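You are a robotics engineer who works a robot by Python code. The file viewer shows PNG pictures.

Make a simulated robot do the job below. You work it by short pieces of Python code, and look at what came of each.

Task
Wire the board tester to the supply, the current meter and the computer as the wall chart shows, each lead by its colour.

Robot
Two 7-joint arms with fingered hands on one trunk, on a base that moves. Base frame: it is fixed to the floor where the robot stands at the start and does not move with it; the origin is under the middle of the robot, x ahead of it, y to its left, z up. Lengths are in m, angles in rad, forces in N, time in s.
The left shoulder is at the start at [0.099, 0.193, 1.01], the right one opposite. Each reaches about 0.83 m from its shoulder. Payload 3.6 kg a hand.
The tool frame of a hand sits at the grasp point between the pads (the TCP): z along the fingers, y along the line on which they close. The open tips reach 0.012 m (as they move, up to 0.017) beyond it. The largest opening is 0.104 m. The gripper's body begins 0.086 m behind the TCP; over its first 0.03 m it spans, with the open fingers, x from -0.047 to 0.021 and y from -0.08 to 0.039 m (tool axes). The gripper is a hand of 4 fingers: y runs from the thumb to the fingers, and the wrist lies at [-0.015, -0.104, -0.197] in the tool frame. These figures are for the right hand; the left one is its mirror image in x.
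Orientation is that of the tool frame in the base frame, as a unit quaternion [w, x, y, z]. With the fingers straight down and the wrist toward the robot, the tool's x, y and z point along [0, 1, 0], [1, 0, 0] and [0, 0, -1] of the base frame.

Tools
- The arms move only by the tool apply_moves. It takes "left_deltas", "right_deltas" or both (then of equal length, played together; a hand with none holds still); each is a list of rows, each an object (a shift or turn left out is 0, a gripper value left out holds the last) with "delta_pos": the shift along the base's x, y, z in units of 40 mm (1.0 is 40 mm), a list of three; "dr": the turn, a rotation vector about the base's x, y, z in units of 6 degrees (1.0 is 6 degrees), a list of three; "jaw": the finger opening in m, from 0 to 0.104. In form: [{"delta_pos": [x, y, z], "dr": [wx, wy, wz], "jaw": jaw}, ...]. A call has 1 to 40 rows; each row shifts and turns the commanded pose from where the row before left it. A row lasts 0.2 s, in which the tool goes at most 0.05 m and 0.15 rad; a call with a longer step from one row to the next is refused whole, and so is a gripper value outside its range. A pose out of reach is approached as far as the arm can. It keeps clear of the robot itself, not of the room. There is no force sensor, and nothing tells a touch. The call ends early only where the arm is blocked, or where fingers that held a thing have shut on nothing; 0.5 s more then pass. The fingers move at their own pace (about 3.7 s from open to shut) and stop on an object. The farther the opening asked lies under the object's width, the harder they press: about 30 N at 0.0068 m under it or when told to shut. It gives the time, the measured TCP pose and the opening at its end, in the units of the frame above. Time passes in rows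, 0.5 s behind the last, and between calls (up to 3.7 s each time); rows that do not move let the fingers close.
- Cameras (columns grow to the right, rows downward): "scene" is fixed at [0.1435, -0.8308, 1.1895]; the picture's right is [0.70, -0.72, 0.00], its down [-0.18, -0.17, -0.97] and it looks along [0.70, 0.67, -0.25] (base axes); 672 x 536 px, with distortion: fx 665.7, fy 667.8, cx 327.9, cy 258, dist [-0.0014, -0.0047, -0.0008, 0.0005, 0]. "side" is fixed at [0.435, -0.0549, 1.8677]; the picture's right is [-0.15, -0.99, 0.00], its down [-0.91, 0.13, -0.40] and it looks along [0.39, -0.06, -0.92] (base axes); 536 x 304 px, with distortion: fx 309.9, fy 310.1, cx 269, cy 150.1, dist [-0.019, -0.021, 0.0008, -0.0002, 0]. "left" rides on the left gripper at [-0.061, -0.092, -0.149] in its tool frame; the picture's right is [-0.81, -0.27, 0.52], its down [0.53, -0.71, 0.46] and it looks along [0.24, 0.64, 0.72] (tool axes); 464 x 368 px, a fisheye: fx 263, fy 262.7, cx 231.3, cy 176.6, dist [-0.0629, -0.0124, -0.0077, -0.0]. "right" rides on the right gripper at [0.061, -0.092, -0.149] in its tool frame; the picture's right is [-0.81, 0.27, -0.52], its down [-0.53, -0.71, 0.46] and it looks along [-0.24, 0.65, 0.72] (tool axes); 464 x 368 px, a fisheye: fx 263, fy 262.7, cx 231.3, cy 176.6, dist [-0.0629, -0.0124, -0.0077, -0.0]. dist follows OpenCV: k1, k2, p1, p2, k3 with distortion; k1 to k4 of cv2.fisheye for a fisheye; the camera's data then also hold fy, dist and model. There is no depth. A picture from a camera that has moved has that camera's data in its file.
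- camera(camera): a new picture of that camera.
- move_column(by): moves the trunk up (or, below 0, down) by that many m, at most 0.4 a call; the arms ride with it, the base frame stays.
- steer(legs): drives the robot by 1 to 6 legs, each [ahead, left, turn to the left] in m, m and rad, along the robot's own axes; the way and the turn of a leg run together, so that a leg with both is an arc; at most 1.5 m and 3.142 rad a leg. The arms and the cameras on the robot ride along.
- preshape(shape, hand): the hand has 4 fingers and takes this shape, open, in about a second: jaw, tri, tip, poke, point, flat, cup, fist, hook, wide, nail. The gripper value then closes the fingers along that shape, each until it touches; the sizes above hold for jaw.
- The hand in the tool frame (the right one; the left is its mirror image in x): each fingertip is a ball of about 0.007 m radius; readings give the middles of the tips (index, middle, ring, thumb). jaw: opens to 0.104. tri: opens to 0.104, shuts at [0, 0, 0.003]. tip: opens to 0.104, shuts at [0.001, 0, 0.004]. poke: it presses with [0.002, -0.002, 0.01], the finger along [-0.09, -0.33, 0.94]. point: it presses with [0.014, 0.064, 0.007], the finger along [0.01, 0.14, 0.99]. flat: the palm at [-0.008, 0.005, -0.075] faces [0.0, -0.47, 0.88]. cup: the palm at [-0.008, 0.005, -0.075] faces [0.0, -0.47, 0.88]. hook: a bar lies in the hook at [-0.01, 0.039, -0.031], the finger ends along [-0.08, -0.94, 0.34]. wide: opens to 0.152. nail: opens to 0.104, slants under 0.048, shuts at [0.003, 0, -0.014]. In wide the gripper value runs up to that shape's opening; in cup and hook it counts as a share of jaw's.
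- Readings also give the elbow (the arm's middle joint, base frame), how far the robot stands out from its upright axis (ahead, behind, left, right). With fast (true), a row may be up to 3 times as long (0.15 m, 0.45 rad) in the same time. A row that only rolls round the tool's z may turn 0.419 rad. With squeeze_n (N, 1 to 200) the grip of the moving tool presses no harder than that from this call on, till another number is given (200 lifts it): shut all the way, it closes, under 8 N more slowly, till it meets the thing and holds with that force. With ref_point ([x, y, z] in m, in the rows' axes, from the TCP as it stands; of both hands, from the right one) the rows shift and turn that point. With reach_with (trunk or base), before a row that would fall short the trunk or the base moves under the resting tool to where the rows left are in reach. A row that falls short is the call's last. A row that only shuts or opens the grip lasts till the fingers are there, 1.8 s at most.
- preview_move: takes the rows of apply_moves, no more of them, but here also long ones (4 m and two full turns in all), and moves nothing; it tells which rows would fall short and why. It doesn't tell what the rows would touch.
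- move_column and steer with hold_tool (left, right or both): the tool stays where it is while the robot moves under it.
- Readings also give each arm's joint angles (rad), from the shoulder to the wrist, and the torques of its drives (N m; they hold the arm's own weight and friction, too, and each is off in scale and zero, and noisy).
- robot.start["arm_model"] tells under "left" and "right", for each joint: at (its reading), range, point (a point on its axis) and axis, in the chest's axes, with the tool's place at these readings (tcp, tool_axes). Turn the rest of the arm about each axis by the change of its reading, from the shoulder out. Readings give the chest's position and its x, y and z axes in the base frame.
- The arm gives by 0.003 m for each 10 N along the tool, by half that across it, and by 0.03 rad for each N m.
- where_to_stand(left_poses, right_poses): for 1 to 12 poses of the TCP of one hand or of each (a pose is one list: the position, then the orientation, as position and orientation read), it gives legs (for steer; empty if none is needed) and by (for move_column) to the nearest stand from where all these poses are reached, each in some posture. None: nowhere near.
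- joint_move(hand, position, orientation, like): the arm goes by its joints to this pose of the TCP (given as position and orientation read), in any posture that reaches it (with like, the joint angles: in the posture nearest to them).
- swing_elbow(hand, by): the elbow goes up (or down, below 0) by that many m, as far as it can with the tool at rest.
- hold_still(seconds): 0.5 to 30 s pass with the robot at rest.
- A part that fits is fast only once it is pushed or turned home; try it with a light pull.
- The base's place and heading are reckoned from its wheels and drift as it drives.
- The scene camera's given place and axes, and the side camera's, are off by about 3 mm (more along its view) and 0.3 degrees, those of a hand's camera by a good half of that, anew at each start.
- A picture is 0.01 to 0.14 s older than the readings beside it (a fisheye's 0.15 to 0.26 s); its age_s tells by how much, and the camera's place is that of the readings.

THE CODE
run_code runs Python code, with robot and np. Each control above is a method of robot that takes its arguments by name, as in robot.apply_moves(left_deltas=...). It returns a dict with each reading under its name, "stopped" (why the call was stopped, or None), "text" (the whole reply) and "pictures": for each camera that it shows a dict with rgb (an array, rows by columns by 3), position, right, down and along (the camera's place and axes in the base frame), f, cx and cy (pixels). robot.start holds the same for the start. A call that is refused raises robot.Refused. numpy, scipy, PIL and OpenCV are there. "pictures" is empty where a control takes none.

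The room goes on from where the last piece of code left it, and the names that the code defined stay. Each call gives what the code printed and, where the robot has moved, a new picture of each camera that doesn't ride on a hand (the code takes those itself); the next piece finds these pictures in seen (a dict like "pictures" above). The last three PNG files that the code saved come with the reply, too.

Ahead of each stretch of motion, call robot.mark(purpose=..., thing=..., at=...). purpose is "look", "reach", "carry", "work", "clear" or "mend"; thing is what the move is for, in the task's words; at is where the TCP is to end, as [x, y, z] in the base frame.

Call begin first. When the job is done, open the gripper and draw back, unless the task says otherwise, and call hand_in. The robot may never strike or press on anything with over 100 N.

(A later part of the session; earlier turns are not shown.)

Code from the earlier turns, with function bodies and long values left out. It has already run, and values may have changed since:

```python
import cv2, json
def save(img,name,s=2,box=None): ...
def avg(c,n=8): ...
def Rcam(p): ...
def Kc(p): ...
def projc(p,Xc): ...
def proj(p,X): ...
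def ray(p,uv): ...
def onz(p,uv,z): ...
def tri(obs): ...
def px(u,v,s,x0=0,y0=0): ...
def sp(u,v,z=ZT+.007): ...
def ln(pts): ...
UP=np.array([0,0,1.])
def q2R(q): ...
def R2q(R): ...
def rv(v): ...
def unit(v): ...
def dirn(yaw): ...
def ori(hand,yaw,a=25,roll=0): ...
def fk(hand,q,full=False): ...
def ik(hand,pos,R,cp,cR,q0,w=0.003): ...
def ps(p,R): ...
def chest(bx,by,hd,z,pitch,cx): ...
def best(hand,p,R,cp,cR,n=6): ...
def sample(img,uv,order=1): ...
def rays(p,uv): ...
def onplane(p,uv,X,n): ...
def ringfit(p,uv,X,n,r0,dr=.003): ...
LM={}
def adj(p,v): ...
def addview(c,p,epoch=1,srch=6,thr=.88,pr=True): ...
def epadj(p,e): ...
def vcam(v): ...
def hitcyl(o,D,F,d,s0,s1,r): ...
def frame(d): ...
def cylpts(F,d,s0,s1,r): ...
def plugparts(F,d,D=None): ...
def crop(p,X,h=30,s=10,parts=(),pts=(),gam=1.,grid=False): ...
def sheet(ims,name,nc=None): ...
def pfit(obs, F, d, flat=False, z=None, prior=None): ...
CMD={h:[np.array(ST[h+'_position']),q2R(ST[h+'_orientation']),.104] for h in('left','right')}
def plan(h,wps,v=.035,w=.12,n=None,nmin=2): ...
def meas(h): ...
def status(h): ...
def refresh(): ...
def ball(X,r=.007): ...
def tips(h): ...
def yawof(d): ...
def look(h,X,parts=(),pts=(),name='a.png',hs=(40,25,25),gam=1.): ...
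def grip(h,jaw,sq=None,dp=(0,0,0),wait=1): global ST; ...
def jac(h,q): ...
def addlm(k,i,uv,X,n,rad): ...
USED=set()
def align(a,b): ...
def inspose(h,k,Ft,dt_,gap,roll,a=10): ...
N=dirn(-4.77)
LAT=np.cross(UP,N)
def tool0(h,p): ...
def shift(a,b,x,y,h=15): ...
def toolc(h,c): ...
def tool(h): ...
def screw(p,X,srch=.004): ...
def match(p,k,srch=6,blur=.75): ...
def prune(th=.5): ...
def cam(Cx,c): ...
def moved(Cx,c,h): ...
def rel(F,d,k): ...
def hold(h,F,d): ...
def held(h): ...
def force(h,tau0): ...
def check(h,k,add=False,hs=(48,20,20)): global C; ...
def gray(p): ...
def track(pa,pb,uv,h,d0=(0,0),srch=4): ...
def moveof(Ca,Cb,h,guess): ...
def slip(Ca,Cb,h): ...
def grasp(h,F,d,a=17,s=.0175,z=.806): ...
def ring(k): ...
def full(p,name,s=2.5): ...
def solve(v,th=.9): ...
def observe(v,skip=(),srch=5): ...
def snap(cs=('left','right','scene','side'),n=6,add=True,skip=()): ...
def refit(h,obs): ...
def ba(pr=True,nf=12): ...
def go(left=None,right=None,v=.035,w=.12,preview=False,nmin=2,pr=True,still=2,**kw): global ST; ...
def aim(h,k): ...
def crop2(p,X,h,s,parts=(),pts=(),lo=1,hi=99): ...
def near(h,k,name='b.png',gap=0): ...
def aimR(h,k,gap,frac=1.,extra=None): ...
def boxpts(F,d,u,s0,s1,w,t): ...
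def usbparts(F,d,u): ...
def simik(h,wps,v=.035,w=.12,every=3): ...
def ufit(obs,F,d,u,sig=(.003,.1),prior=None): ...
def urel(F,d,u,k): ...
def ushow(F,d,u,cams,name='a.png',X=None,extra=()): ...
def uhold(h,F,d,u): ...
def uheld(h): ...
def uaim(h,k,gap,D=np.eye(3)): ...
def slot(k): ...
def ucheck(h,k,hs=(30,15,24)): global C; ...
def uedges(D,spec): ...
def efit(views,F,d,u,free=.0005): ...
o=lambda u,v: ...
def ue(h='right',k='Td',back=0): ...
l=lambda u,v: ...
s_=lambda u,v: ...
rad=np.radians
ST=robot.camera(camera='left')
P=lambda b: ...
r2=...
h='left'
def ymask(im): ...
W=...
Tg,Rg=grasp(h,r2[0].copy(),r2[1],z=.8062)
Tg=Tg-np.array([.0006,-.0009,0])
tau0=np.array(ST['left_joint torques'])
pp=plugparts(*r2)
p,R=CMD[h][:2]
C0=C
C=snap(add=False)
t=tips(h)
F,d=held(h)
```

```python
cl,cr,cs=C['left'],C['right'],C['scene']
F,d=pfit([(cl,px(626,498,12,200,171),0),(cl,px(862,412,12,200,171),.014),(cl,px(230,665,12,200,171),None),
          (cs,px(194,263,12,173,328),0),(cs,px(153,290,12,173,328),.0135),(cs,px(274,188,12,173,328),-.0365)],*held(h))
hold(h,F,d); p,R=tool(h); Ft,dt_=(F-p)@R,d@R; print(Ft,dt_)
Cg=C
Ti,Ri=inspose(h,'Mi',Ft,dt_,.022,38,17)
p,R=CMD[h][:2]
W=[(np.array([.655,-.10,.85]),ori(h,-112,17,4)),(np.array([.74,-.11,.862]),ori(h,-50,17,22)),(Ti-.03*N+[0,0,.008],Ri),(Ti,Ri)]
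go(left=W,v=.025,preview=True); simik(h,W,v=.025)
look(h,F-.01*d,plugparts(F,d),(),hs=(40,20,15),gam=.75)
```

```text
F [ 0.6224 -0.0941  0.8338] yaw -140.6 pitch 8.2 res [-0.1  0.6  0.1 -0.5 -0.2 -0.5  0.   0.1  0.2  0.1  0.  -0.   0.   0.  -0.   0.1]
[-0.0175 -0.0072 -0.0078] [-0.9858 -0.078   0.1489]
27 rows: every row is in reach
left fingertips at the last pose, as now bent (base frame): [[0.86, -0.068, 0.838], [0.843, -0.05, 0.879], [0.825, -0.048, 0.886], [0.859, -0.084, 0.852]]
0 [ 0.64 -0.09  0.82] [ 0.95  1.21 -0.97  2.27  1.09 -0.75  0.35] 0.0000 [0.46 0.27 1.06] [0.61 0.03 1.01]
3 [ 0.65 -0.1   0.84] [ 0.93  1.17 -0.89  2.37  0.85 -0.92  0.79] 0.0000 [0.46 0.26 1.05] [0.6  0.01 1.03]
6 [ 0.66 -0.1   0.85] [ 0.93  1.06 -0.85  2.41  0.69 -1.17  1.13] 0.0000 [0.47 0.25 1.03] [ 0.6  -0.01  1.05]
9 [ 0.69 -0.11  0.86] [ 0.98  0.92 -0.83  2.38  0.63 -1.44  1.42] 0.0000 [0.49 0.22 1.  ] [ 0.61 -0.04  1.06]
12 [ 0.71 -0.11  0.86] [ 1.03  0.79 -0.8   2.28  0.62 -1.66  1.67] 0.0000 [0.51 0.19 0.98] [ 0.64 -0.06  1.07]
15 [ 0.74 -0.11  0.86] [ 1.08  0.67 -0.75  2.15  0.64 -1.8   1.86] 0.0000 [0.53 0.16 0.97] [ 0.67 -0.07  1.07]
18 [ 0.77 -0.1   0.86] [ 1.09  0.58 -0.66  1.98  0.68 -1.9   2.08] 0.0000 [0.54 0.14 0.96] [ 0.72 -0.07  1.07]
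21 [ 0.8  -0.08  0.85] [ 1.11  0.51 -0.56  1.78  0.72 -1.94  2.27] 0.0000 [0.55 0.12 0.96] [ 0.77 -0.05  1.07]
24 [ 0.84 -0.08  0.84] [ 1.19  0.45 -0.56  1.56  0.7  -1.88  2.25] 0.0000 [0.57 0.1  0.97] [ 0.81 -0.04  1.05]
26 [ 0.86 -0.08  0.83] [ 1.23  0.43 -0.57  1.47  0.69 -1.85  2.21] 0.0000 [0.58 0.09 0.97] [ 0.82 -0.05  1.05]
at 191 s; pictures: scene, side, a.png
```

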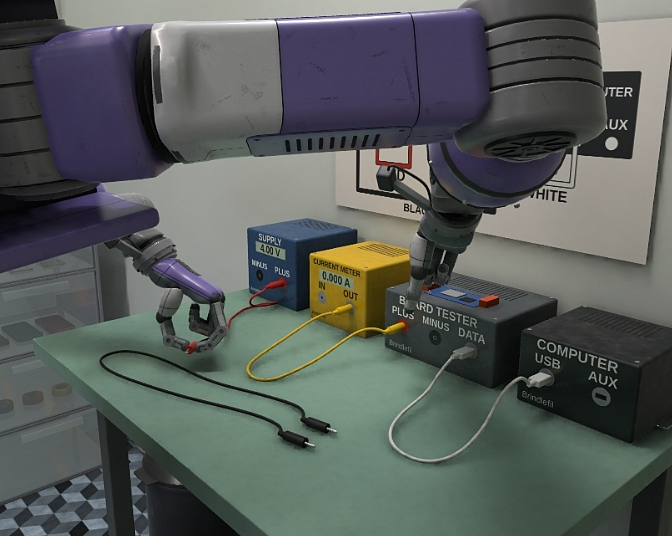

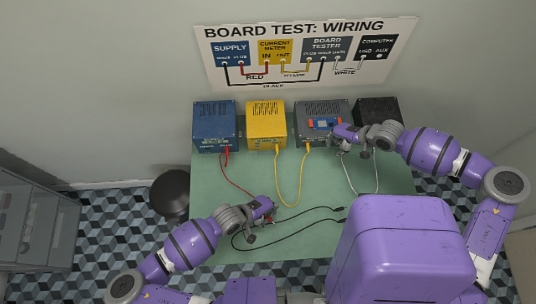

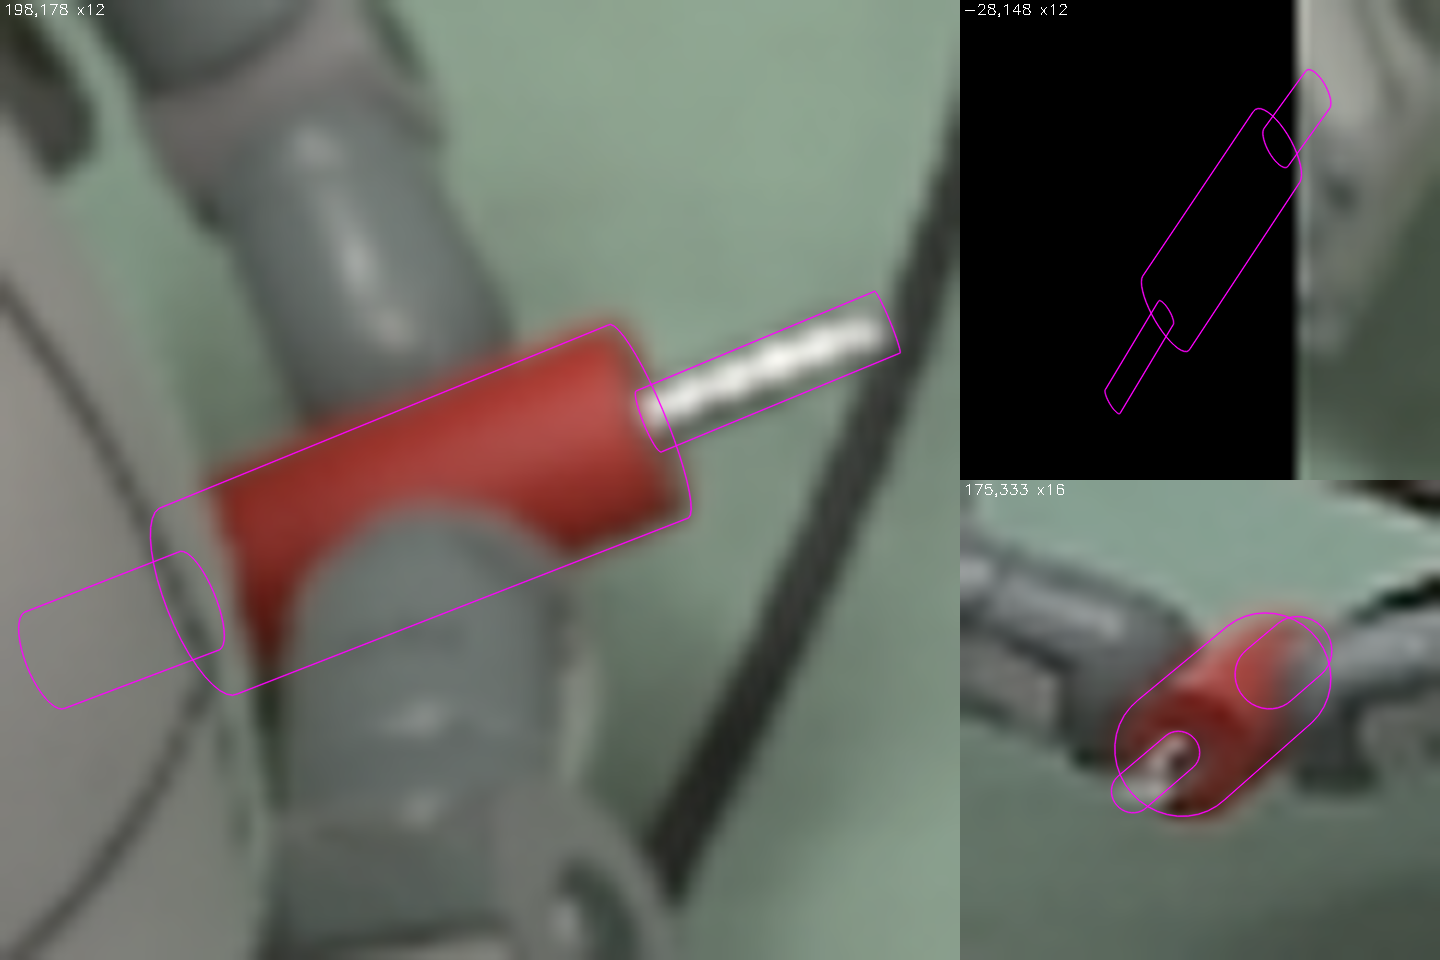

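```python
Ti,Ri=inspose(h,'Mi',Ft,dt_,.024,38,17); Ti=Ti-.003*LAT+.001*UP
W=[(np.array([.655,-.10,.85]),ori(h,-112,17,4)),(np.array([.74,-.11,.862]),ori(h,-50,15,22)),(Ti-.03*N+[0,0,.008],Ri),(Ti,Ri)]
go(left=W,v=.025,squeeze_n=14,still=3)
tau0=np.array(ST['left_joint torques'])
check(h,'Mi',add='left'); slip(Cg,C,h)
sheet([cv2.resize(C[c]['rgb'],None,fx=2,fy=2,interpolation=cv2.INTER_CUBIC) for c in('left','right')],'b.png'); near(h,'Mi','c.png',gap=.012)
```

```text
left t 197.0 pos [ 0.854  -0.0849  0.8322] err mm [-1.3  0.1 -0.7] deg [0.4 0.2 0.1] w 0.0022 
  q [1.299, 0.515, -0.745, 1.487, 0.831, -1.775, 2.316] tau [14.81, 3.6, 7.36, 3.18, -0.01, 0.06, 0.24] elbow [0.5852, 0.109, 0.9947] 
  tips [[-0.0037, 0.0079, -0.0114], [0.0084, -0.0028, -0.059], [0.0248, -0.004, -0.0653], [-0.002, -0.0127, -0.0152]]
left sS2 sM1 d [-2.5  0.9  0.4 -0.  -6.1  7.9] rms 0.14
right c5 t1 t2 t3 t4 pM2 pT1 pC1 sS2 sM1 sM2 sT1 sT2 sC1 d [-0.4  0.9  0.  -1.2 -0.8  0.4] rms 0.10
Mi tip (ahead,left,up) mm [-14.1   0.1  -1. ] dir deg (left,up) [-0.3 -0.3]
tool-cmd [-4.2  3.4 -1.8] force [0. 0. 0.]
plug, thumb, index px [array([-1.8,  1.8]), array([-1.8, -1.3]), array([ 3.9, -8.6])]
at 197 s; pictures: scene, side, a.png, b.png, c.png
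```

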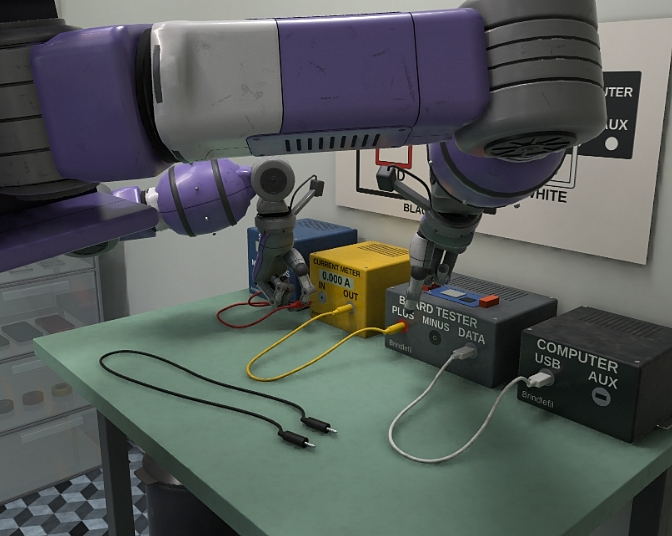

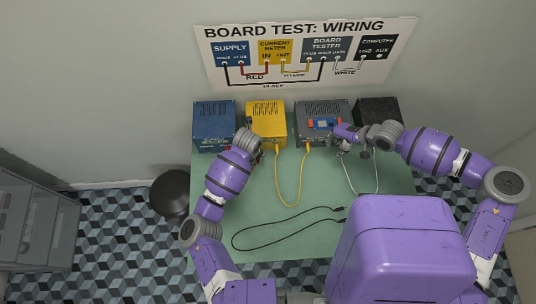

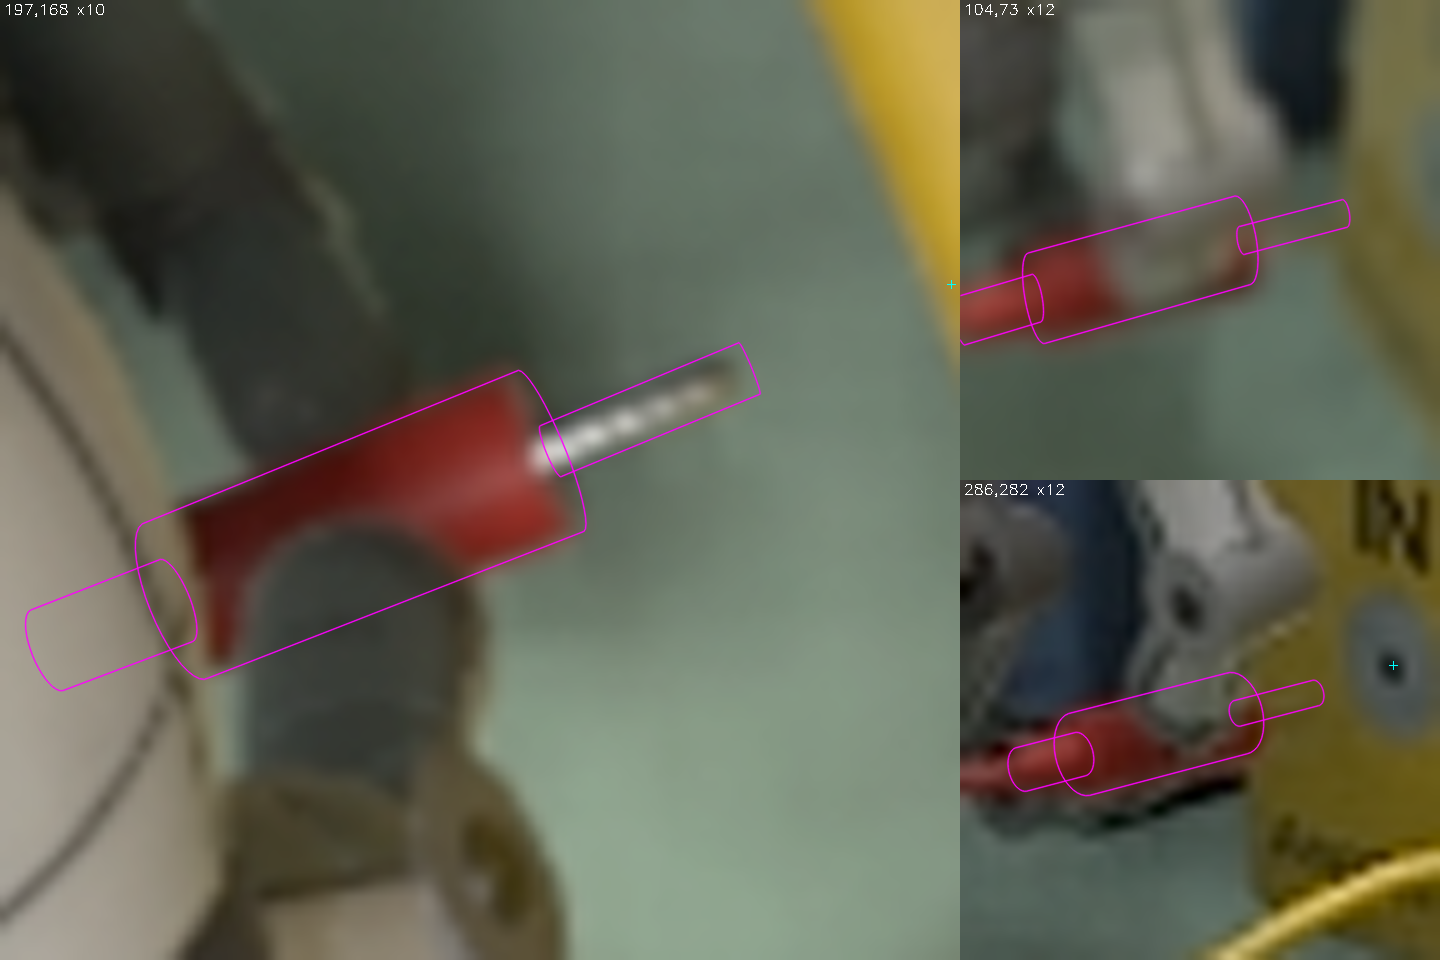

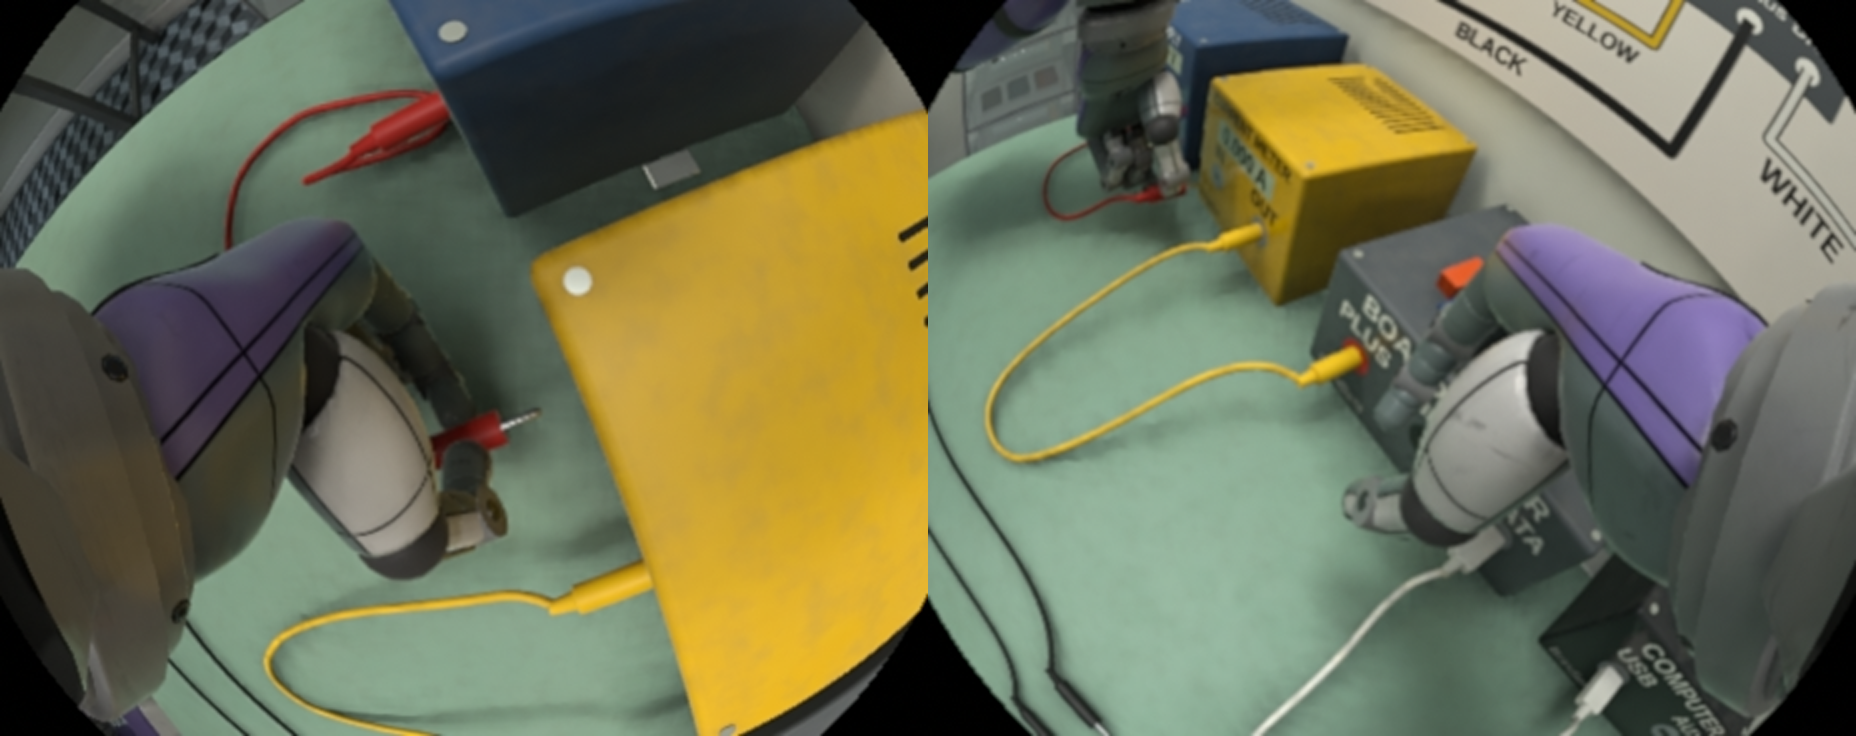

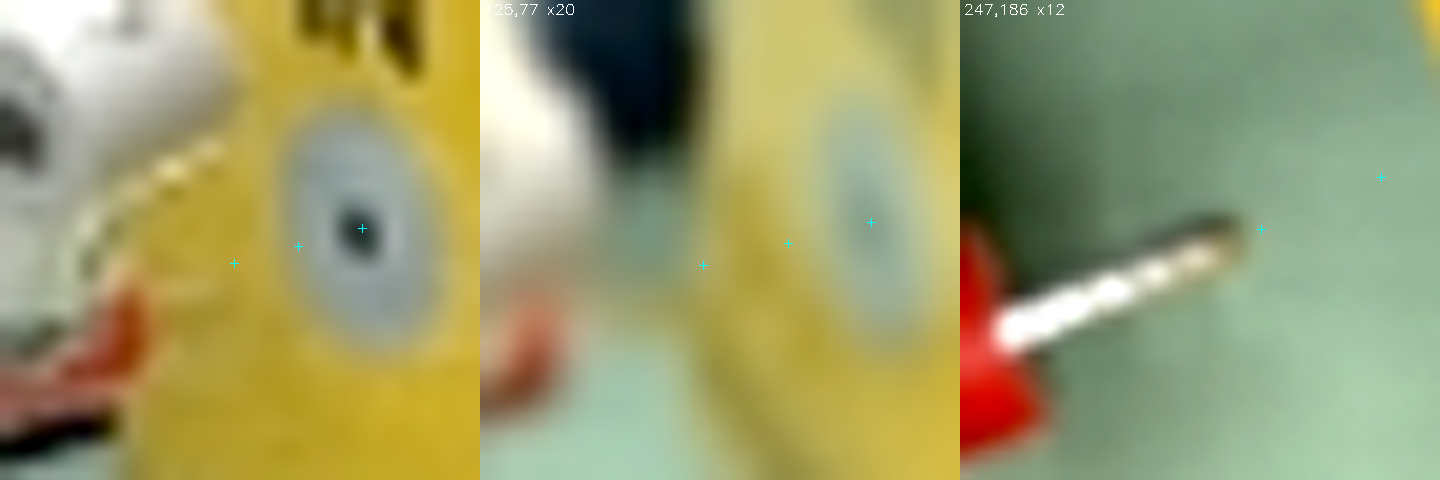

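```python
def more(c,n=8):
    im=np.mean([robot.camera(camera=c)['pictures'][c]['rgb'].astype(np.float32) for i in range(n)],0); C[c]['rgb']=np.clip(im+.5,0,255).astype(np.uint8)
more('scene'); more('right')
cl,cr,cs=C['left'],C['right'],C['scene']
F,d=held(h)
X=LM['Mi']['X']; pts=[X-s*N for s in np.arange(0,.075,.01)]
sheet([crop2(cs,F-.005*N,24,20,pts=pts),crop2(cr,F-.005*N,30,16,pts=pts)],'a.png')
```

```text
at 197 s; pictures: a.png
```

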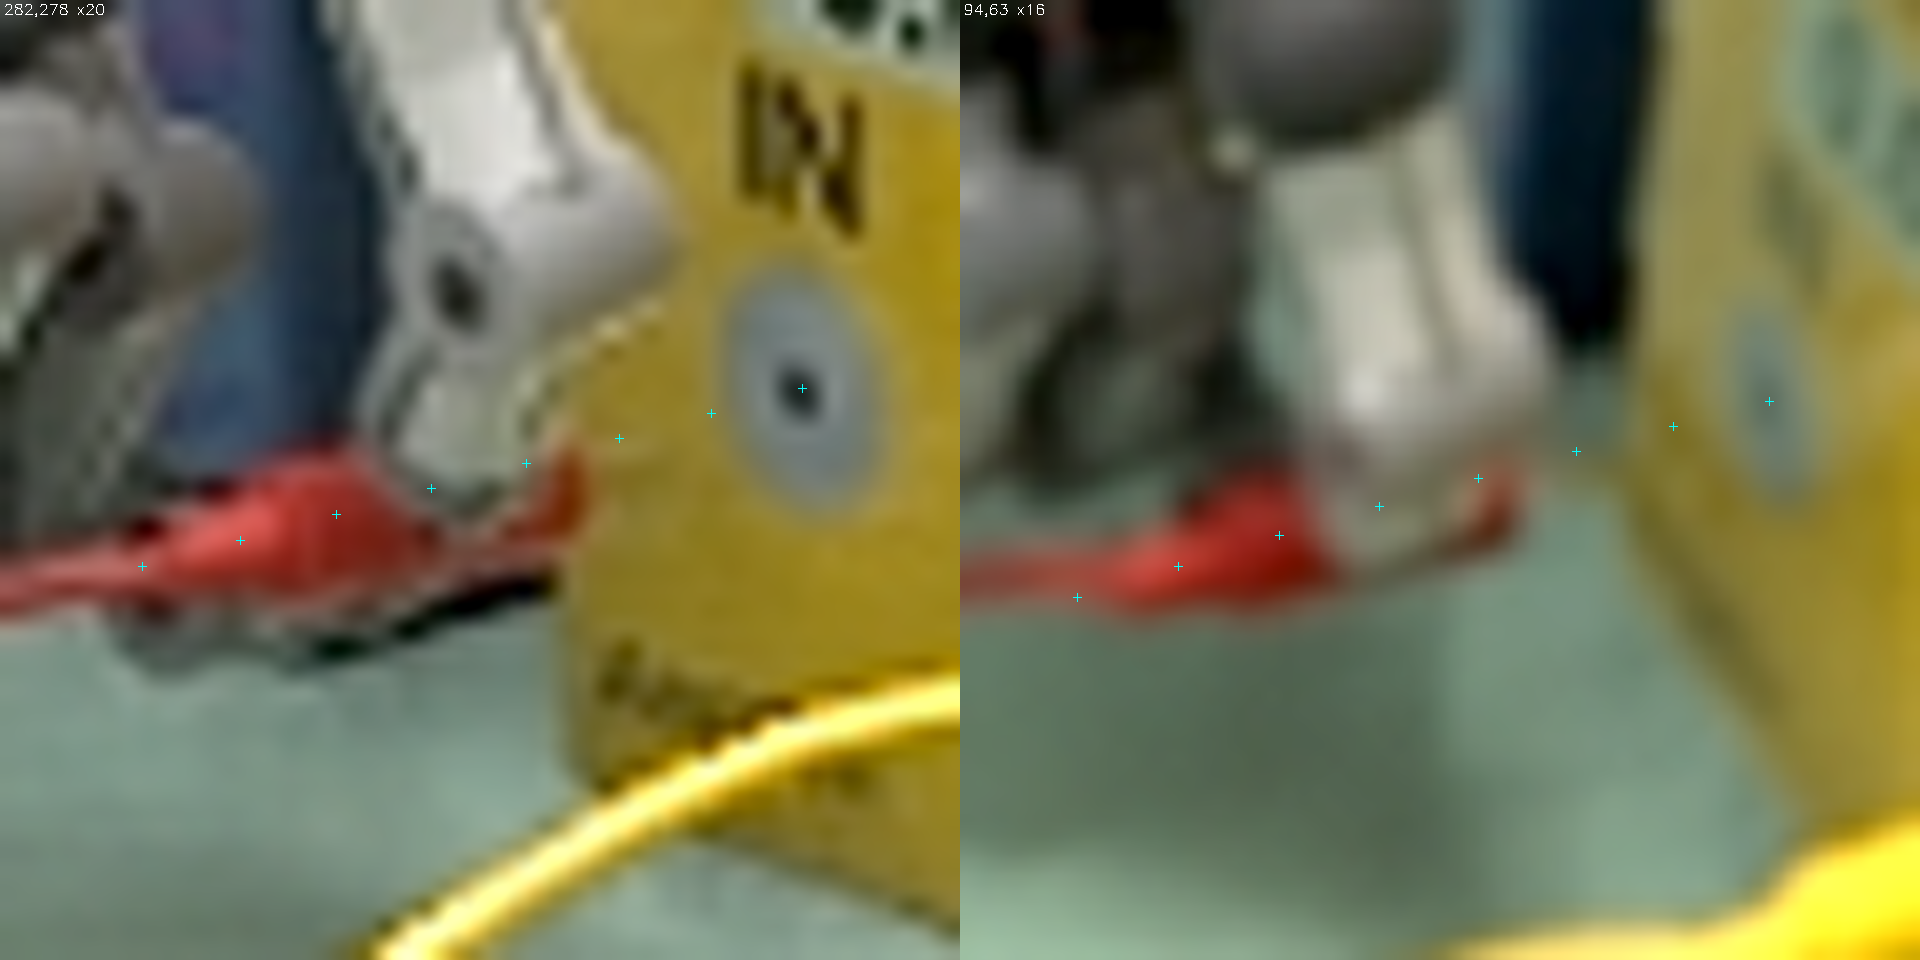

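```python
F,d=pfit([(cl,px(540,456,10,197,168),0),(cl,px(738,378,10,197,168),.014),(cl,px(205,592,10,197,168),None),
  (cs,px(300,531,20,282,278),None),(cs,px(200,552,20,282,278),None),(cs,px(540,482,20,282,278),None),(cs,px(650,452,20,282,278),None),
  (cr,px(295,549,16,94,63),None),(cr,px(190,577,16,94,63),None),(cr,px(530,486,16,94,63),None)],*held(h))
hold(h,F,d); rel(F,d,'Mi'); p,R=tool(h); print((F-p)@R,d@R)
T,R=aimR(h,'Mi',.002,extra=rv(-UP*rad(1.0)))
go(left=[(T,R)],v=.005,w=.05,still=3,squeeze_n=16)
C0=C
tau0=np.array(ST['left_joint torques'])
check(h,'Mi'); slip(C0,C,h); more('scene'); near(h,'Mi','c.png')
F,d=held(h); sheet([crop2(C['scene'],F-.005*N,24,20,pts=pts),crop2(C['right'],F-.005*N,30,16,pts=pts)],'b.png')
```

```text
F [ 0.8673 -0.0815  0.8422] yaw -5.3 pitch -1.8 res [-0.   0.2  0.  -0.2 -0.1  0.   0.1 -0.2  0.  -0.  -0.1  0.2 -0.  -0.  -0.  -0.  -0. ]
Mi tip (ahead,left,up) mm [-15.1  -0.2  -2. ] dir deg (left,up) [-0.5 -1.8]
[-0.0165 -0.007  -0.0073] [-0.9829 -0.0657  0.1718]
left t 198.9 pos [ 0.8683 -0.0849  0.8337] err mm [-0.4  0.8 -0.4] deg [0.4 0.5 0.1] w 0.0021 
  q [1.318, 0.499, -0.749, 1.443, 0.812, -1.742, 2.285] tau [15.32, 3.55, 7.18, 3.14, -0.03, 0.05, 0.22] elbow [0.593, 0.1084, 1.0008] 
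  tips [[-0.0037, 0.0079, -0.0114], [0.0084, -0.0028, -0.059], [0.0248, -0.004, -0.0653], [-0.001, -0.0133, -0.0152]]
left sS2 sM1 d [-2.2  1.8  2.2 -3.3 -5.2  8.4] rms 0.15
right c5 t1 t2 t3 t4 pM2 pT1 pC1 sS2 sM1 sM2 sT1 sT2 sC1 d [-0.3  1.1  0.  -1.2 -1.   0.6] rms 0.10
Mi tip (ahead,left,up) mm [-1.8 -1.2 -0. ] dir deg (left,up) [-1.2 -0.3]
tool-cmd [-4.   2.2 -1.9] force [0. 0. 0.]
plug, thumb, index px [array([-0.1,  1.1]), array([-1.1,  0.5]), array([0.4, 0.5])]
at 199 s; pictures: scene, side, a.png, c.png, b.png
```

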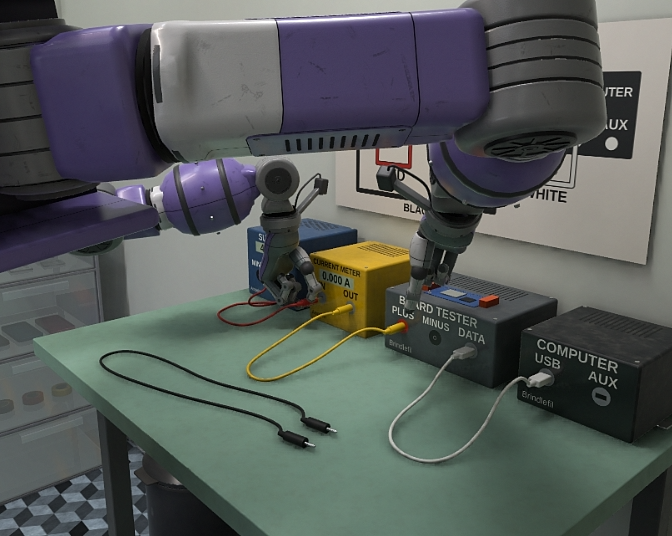

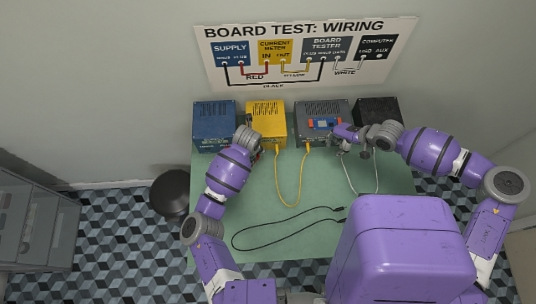

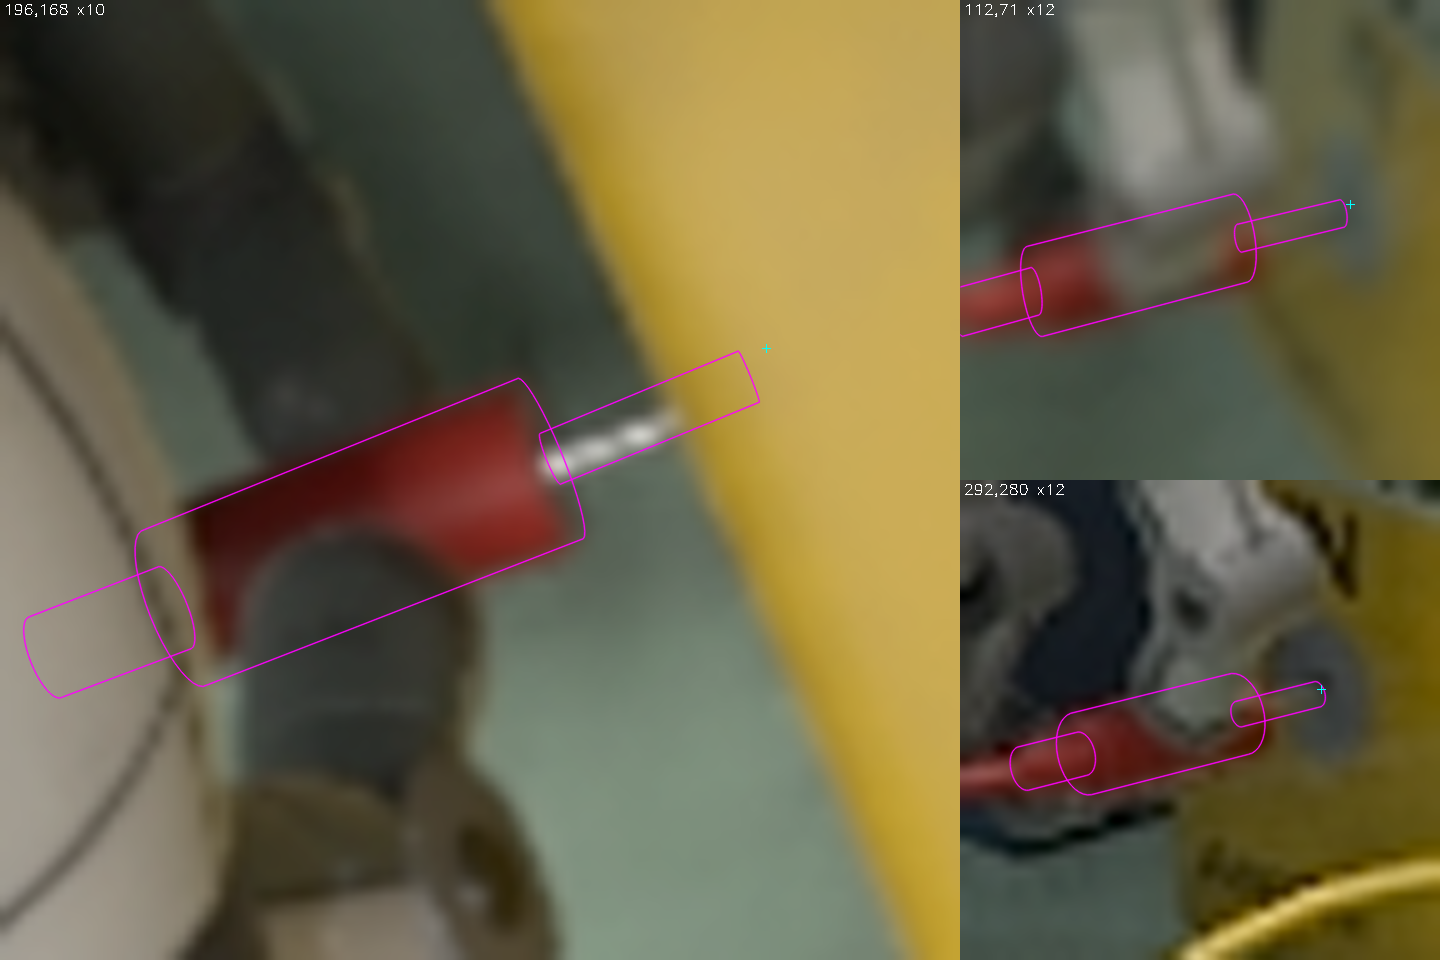

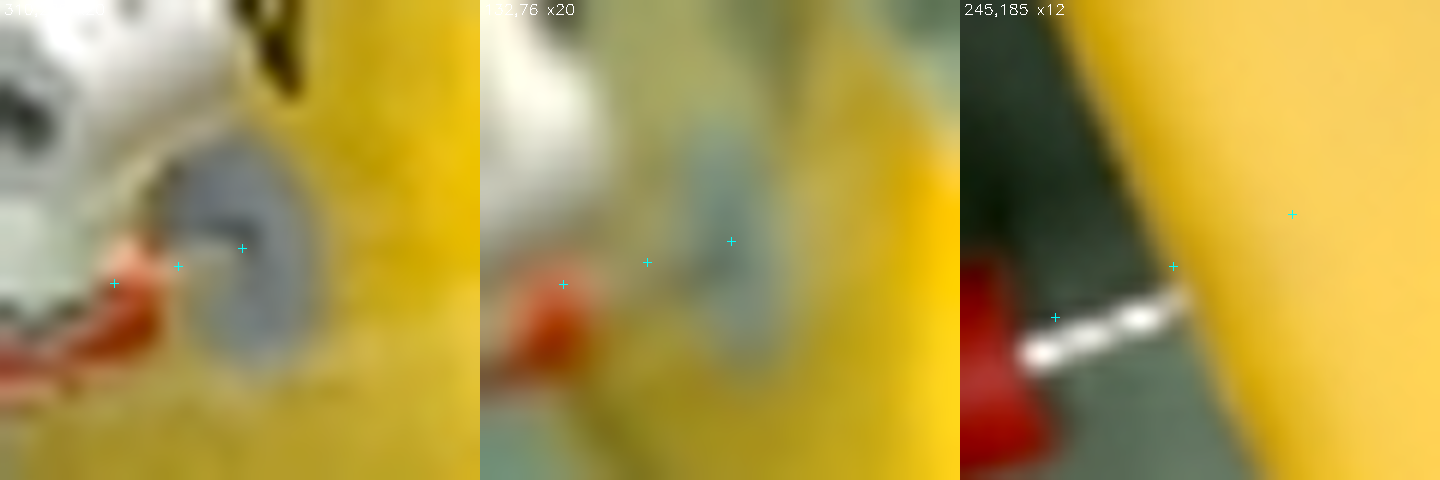

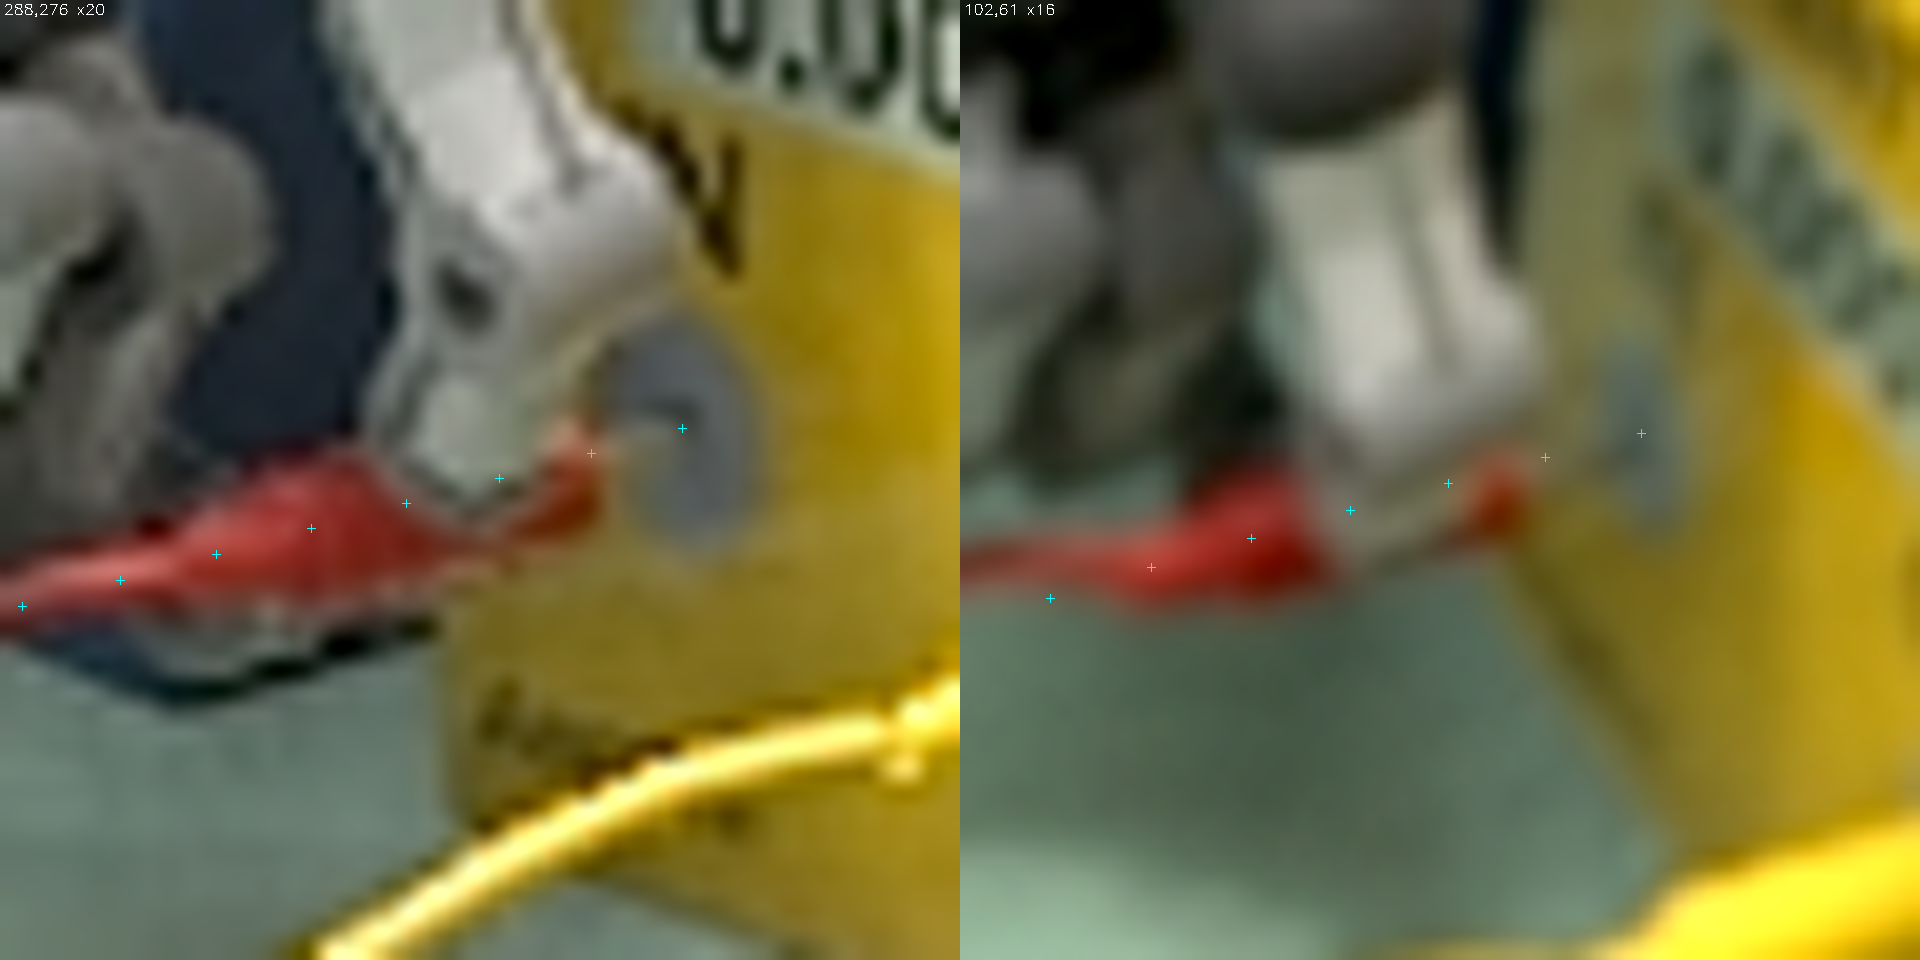

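```python
T0=aim(h,'Mi')+.0001*LAT-.0001*UP
robot.mark(purpose='work',thing='red lead plug into meter IN',at=(T0+.0215*N).tolist())
C0=C
go(left=[(T0-.001*N,None),(T0+.0055*N,None)],v=.003)
check(h,'Mi'); slip(C0,C,h); more('scene'); near(h,'Mi','c.png')
F,d=held(h); sheet([crop2(C['scene'],F-.005*N,24,20,pts=pts),crop2(C['right'],F-.005*N,30,16,pts=pts)],'b.png')
```

```text
left t 200.8 pos [ 0.8737 -0.0837  0.8339] err mm [-2.4  1.3 -0.1] deg [0.4 0.5 0.1] w 0.0021 
  q [1.332, 0.49, -0.747, 1.408, 0.81, -1.735, 2.267] tau [17.15, 2.94, 7.84, 3.36, -0.24, 0.77, 0.27] elbow [0.5956, 0.1029, 0.9997] 
  tips [[-0.0037, 0.0079, -0.0114], [0.0084, -0.0028, -0.059], [0.0248, -0.004, -0.0653], [-0.001, -0.0133, -0.0152]]
left sS2 sM1 d [-3.1  0.6  1.6 -1.8 -6.3  8.7] rms 0.17
right c5 t1 t2 t3 t4 pM2 pT1 pC1 sS2 sM1 sM2 sT1 sT2 sC1 d [-0.3  1.   0.1 -1.3 -0.8  0.5] rms 0.08
Mi tip (ahead,left,up) mm [3.8 1.  0.1] dir deg (left,up) [-1.1 -0.3]
tool-cmd [-5.7  3.1 -1.6] force [-3.1  0.9 -0.9]
plug, thumb, index px [array([-8.2,  3.2]), array([-0.2, -0.3]), array([-0.,  0.])]
at 201 s; pictures: scene, side, a.png, c.png, b.png
```

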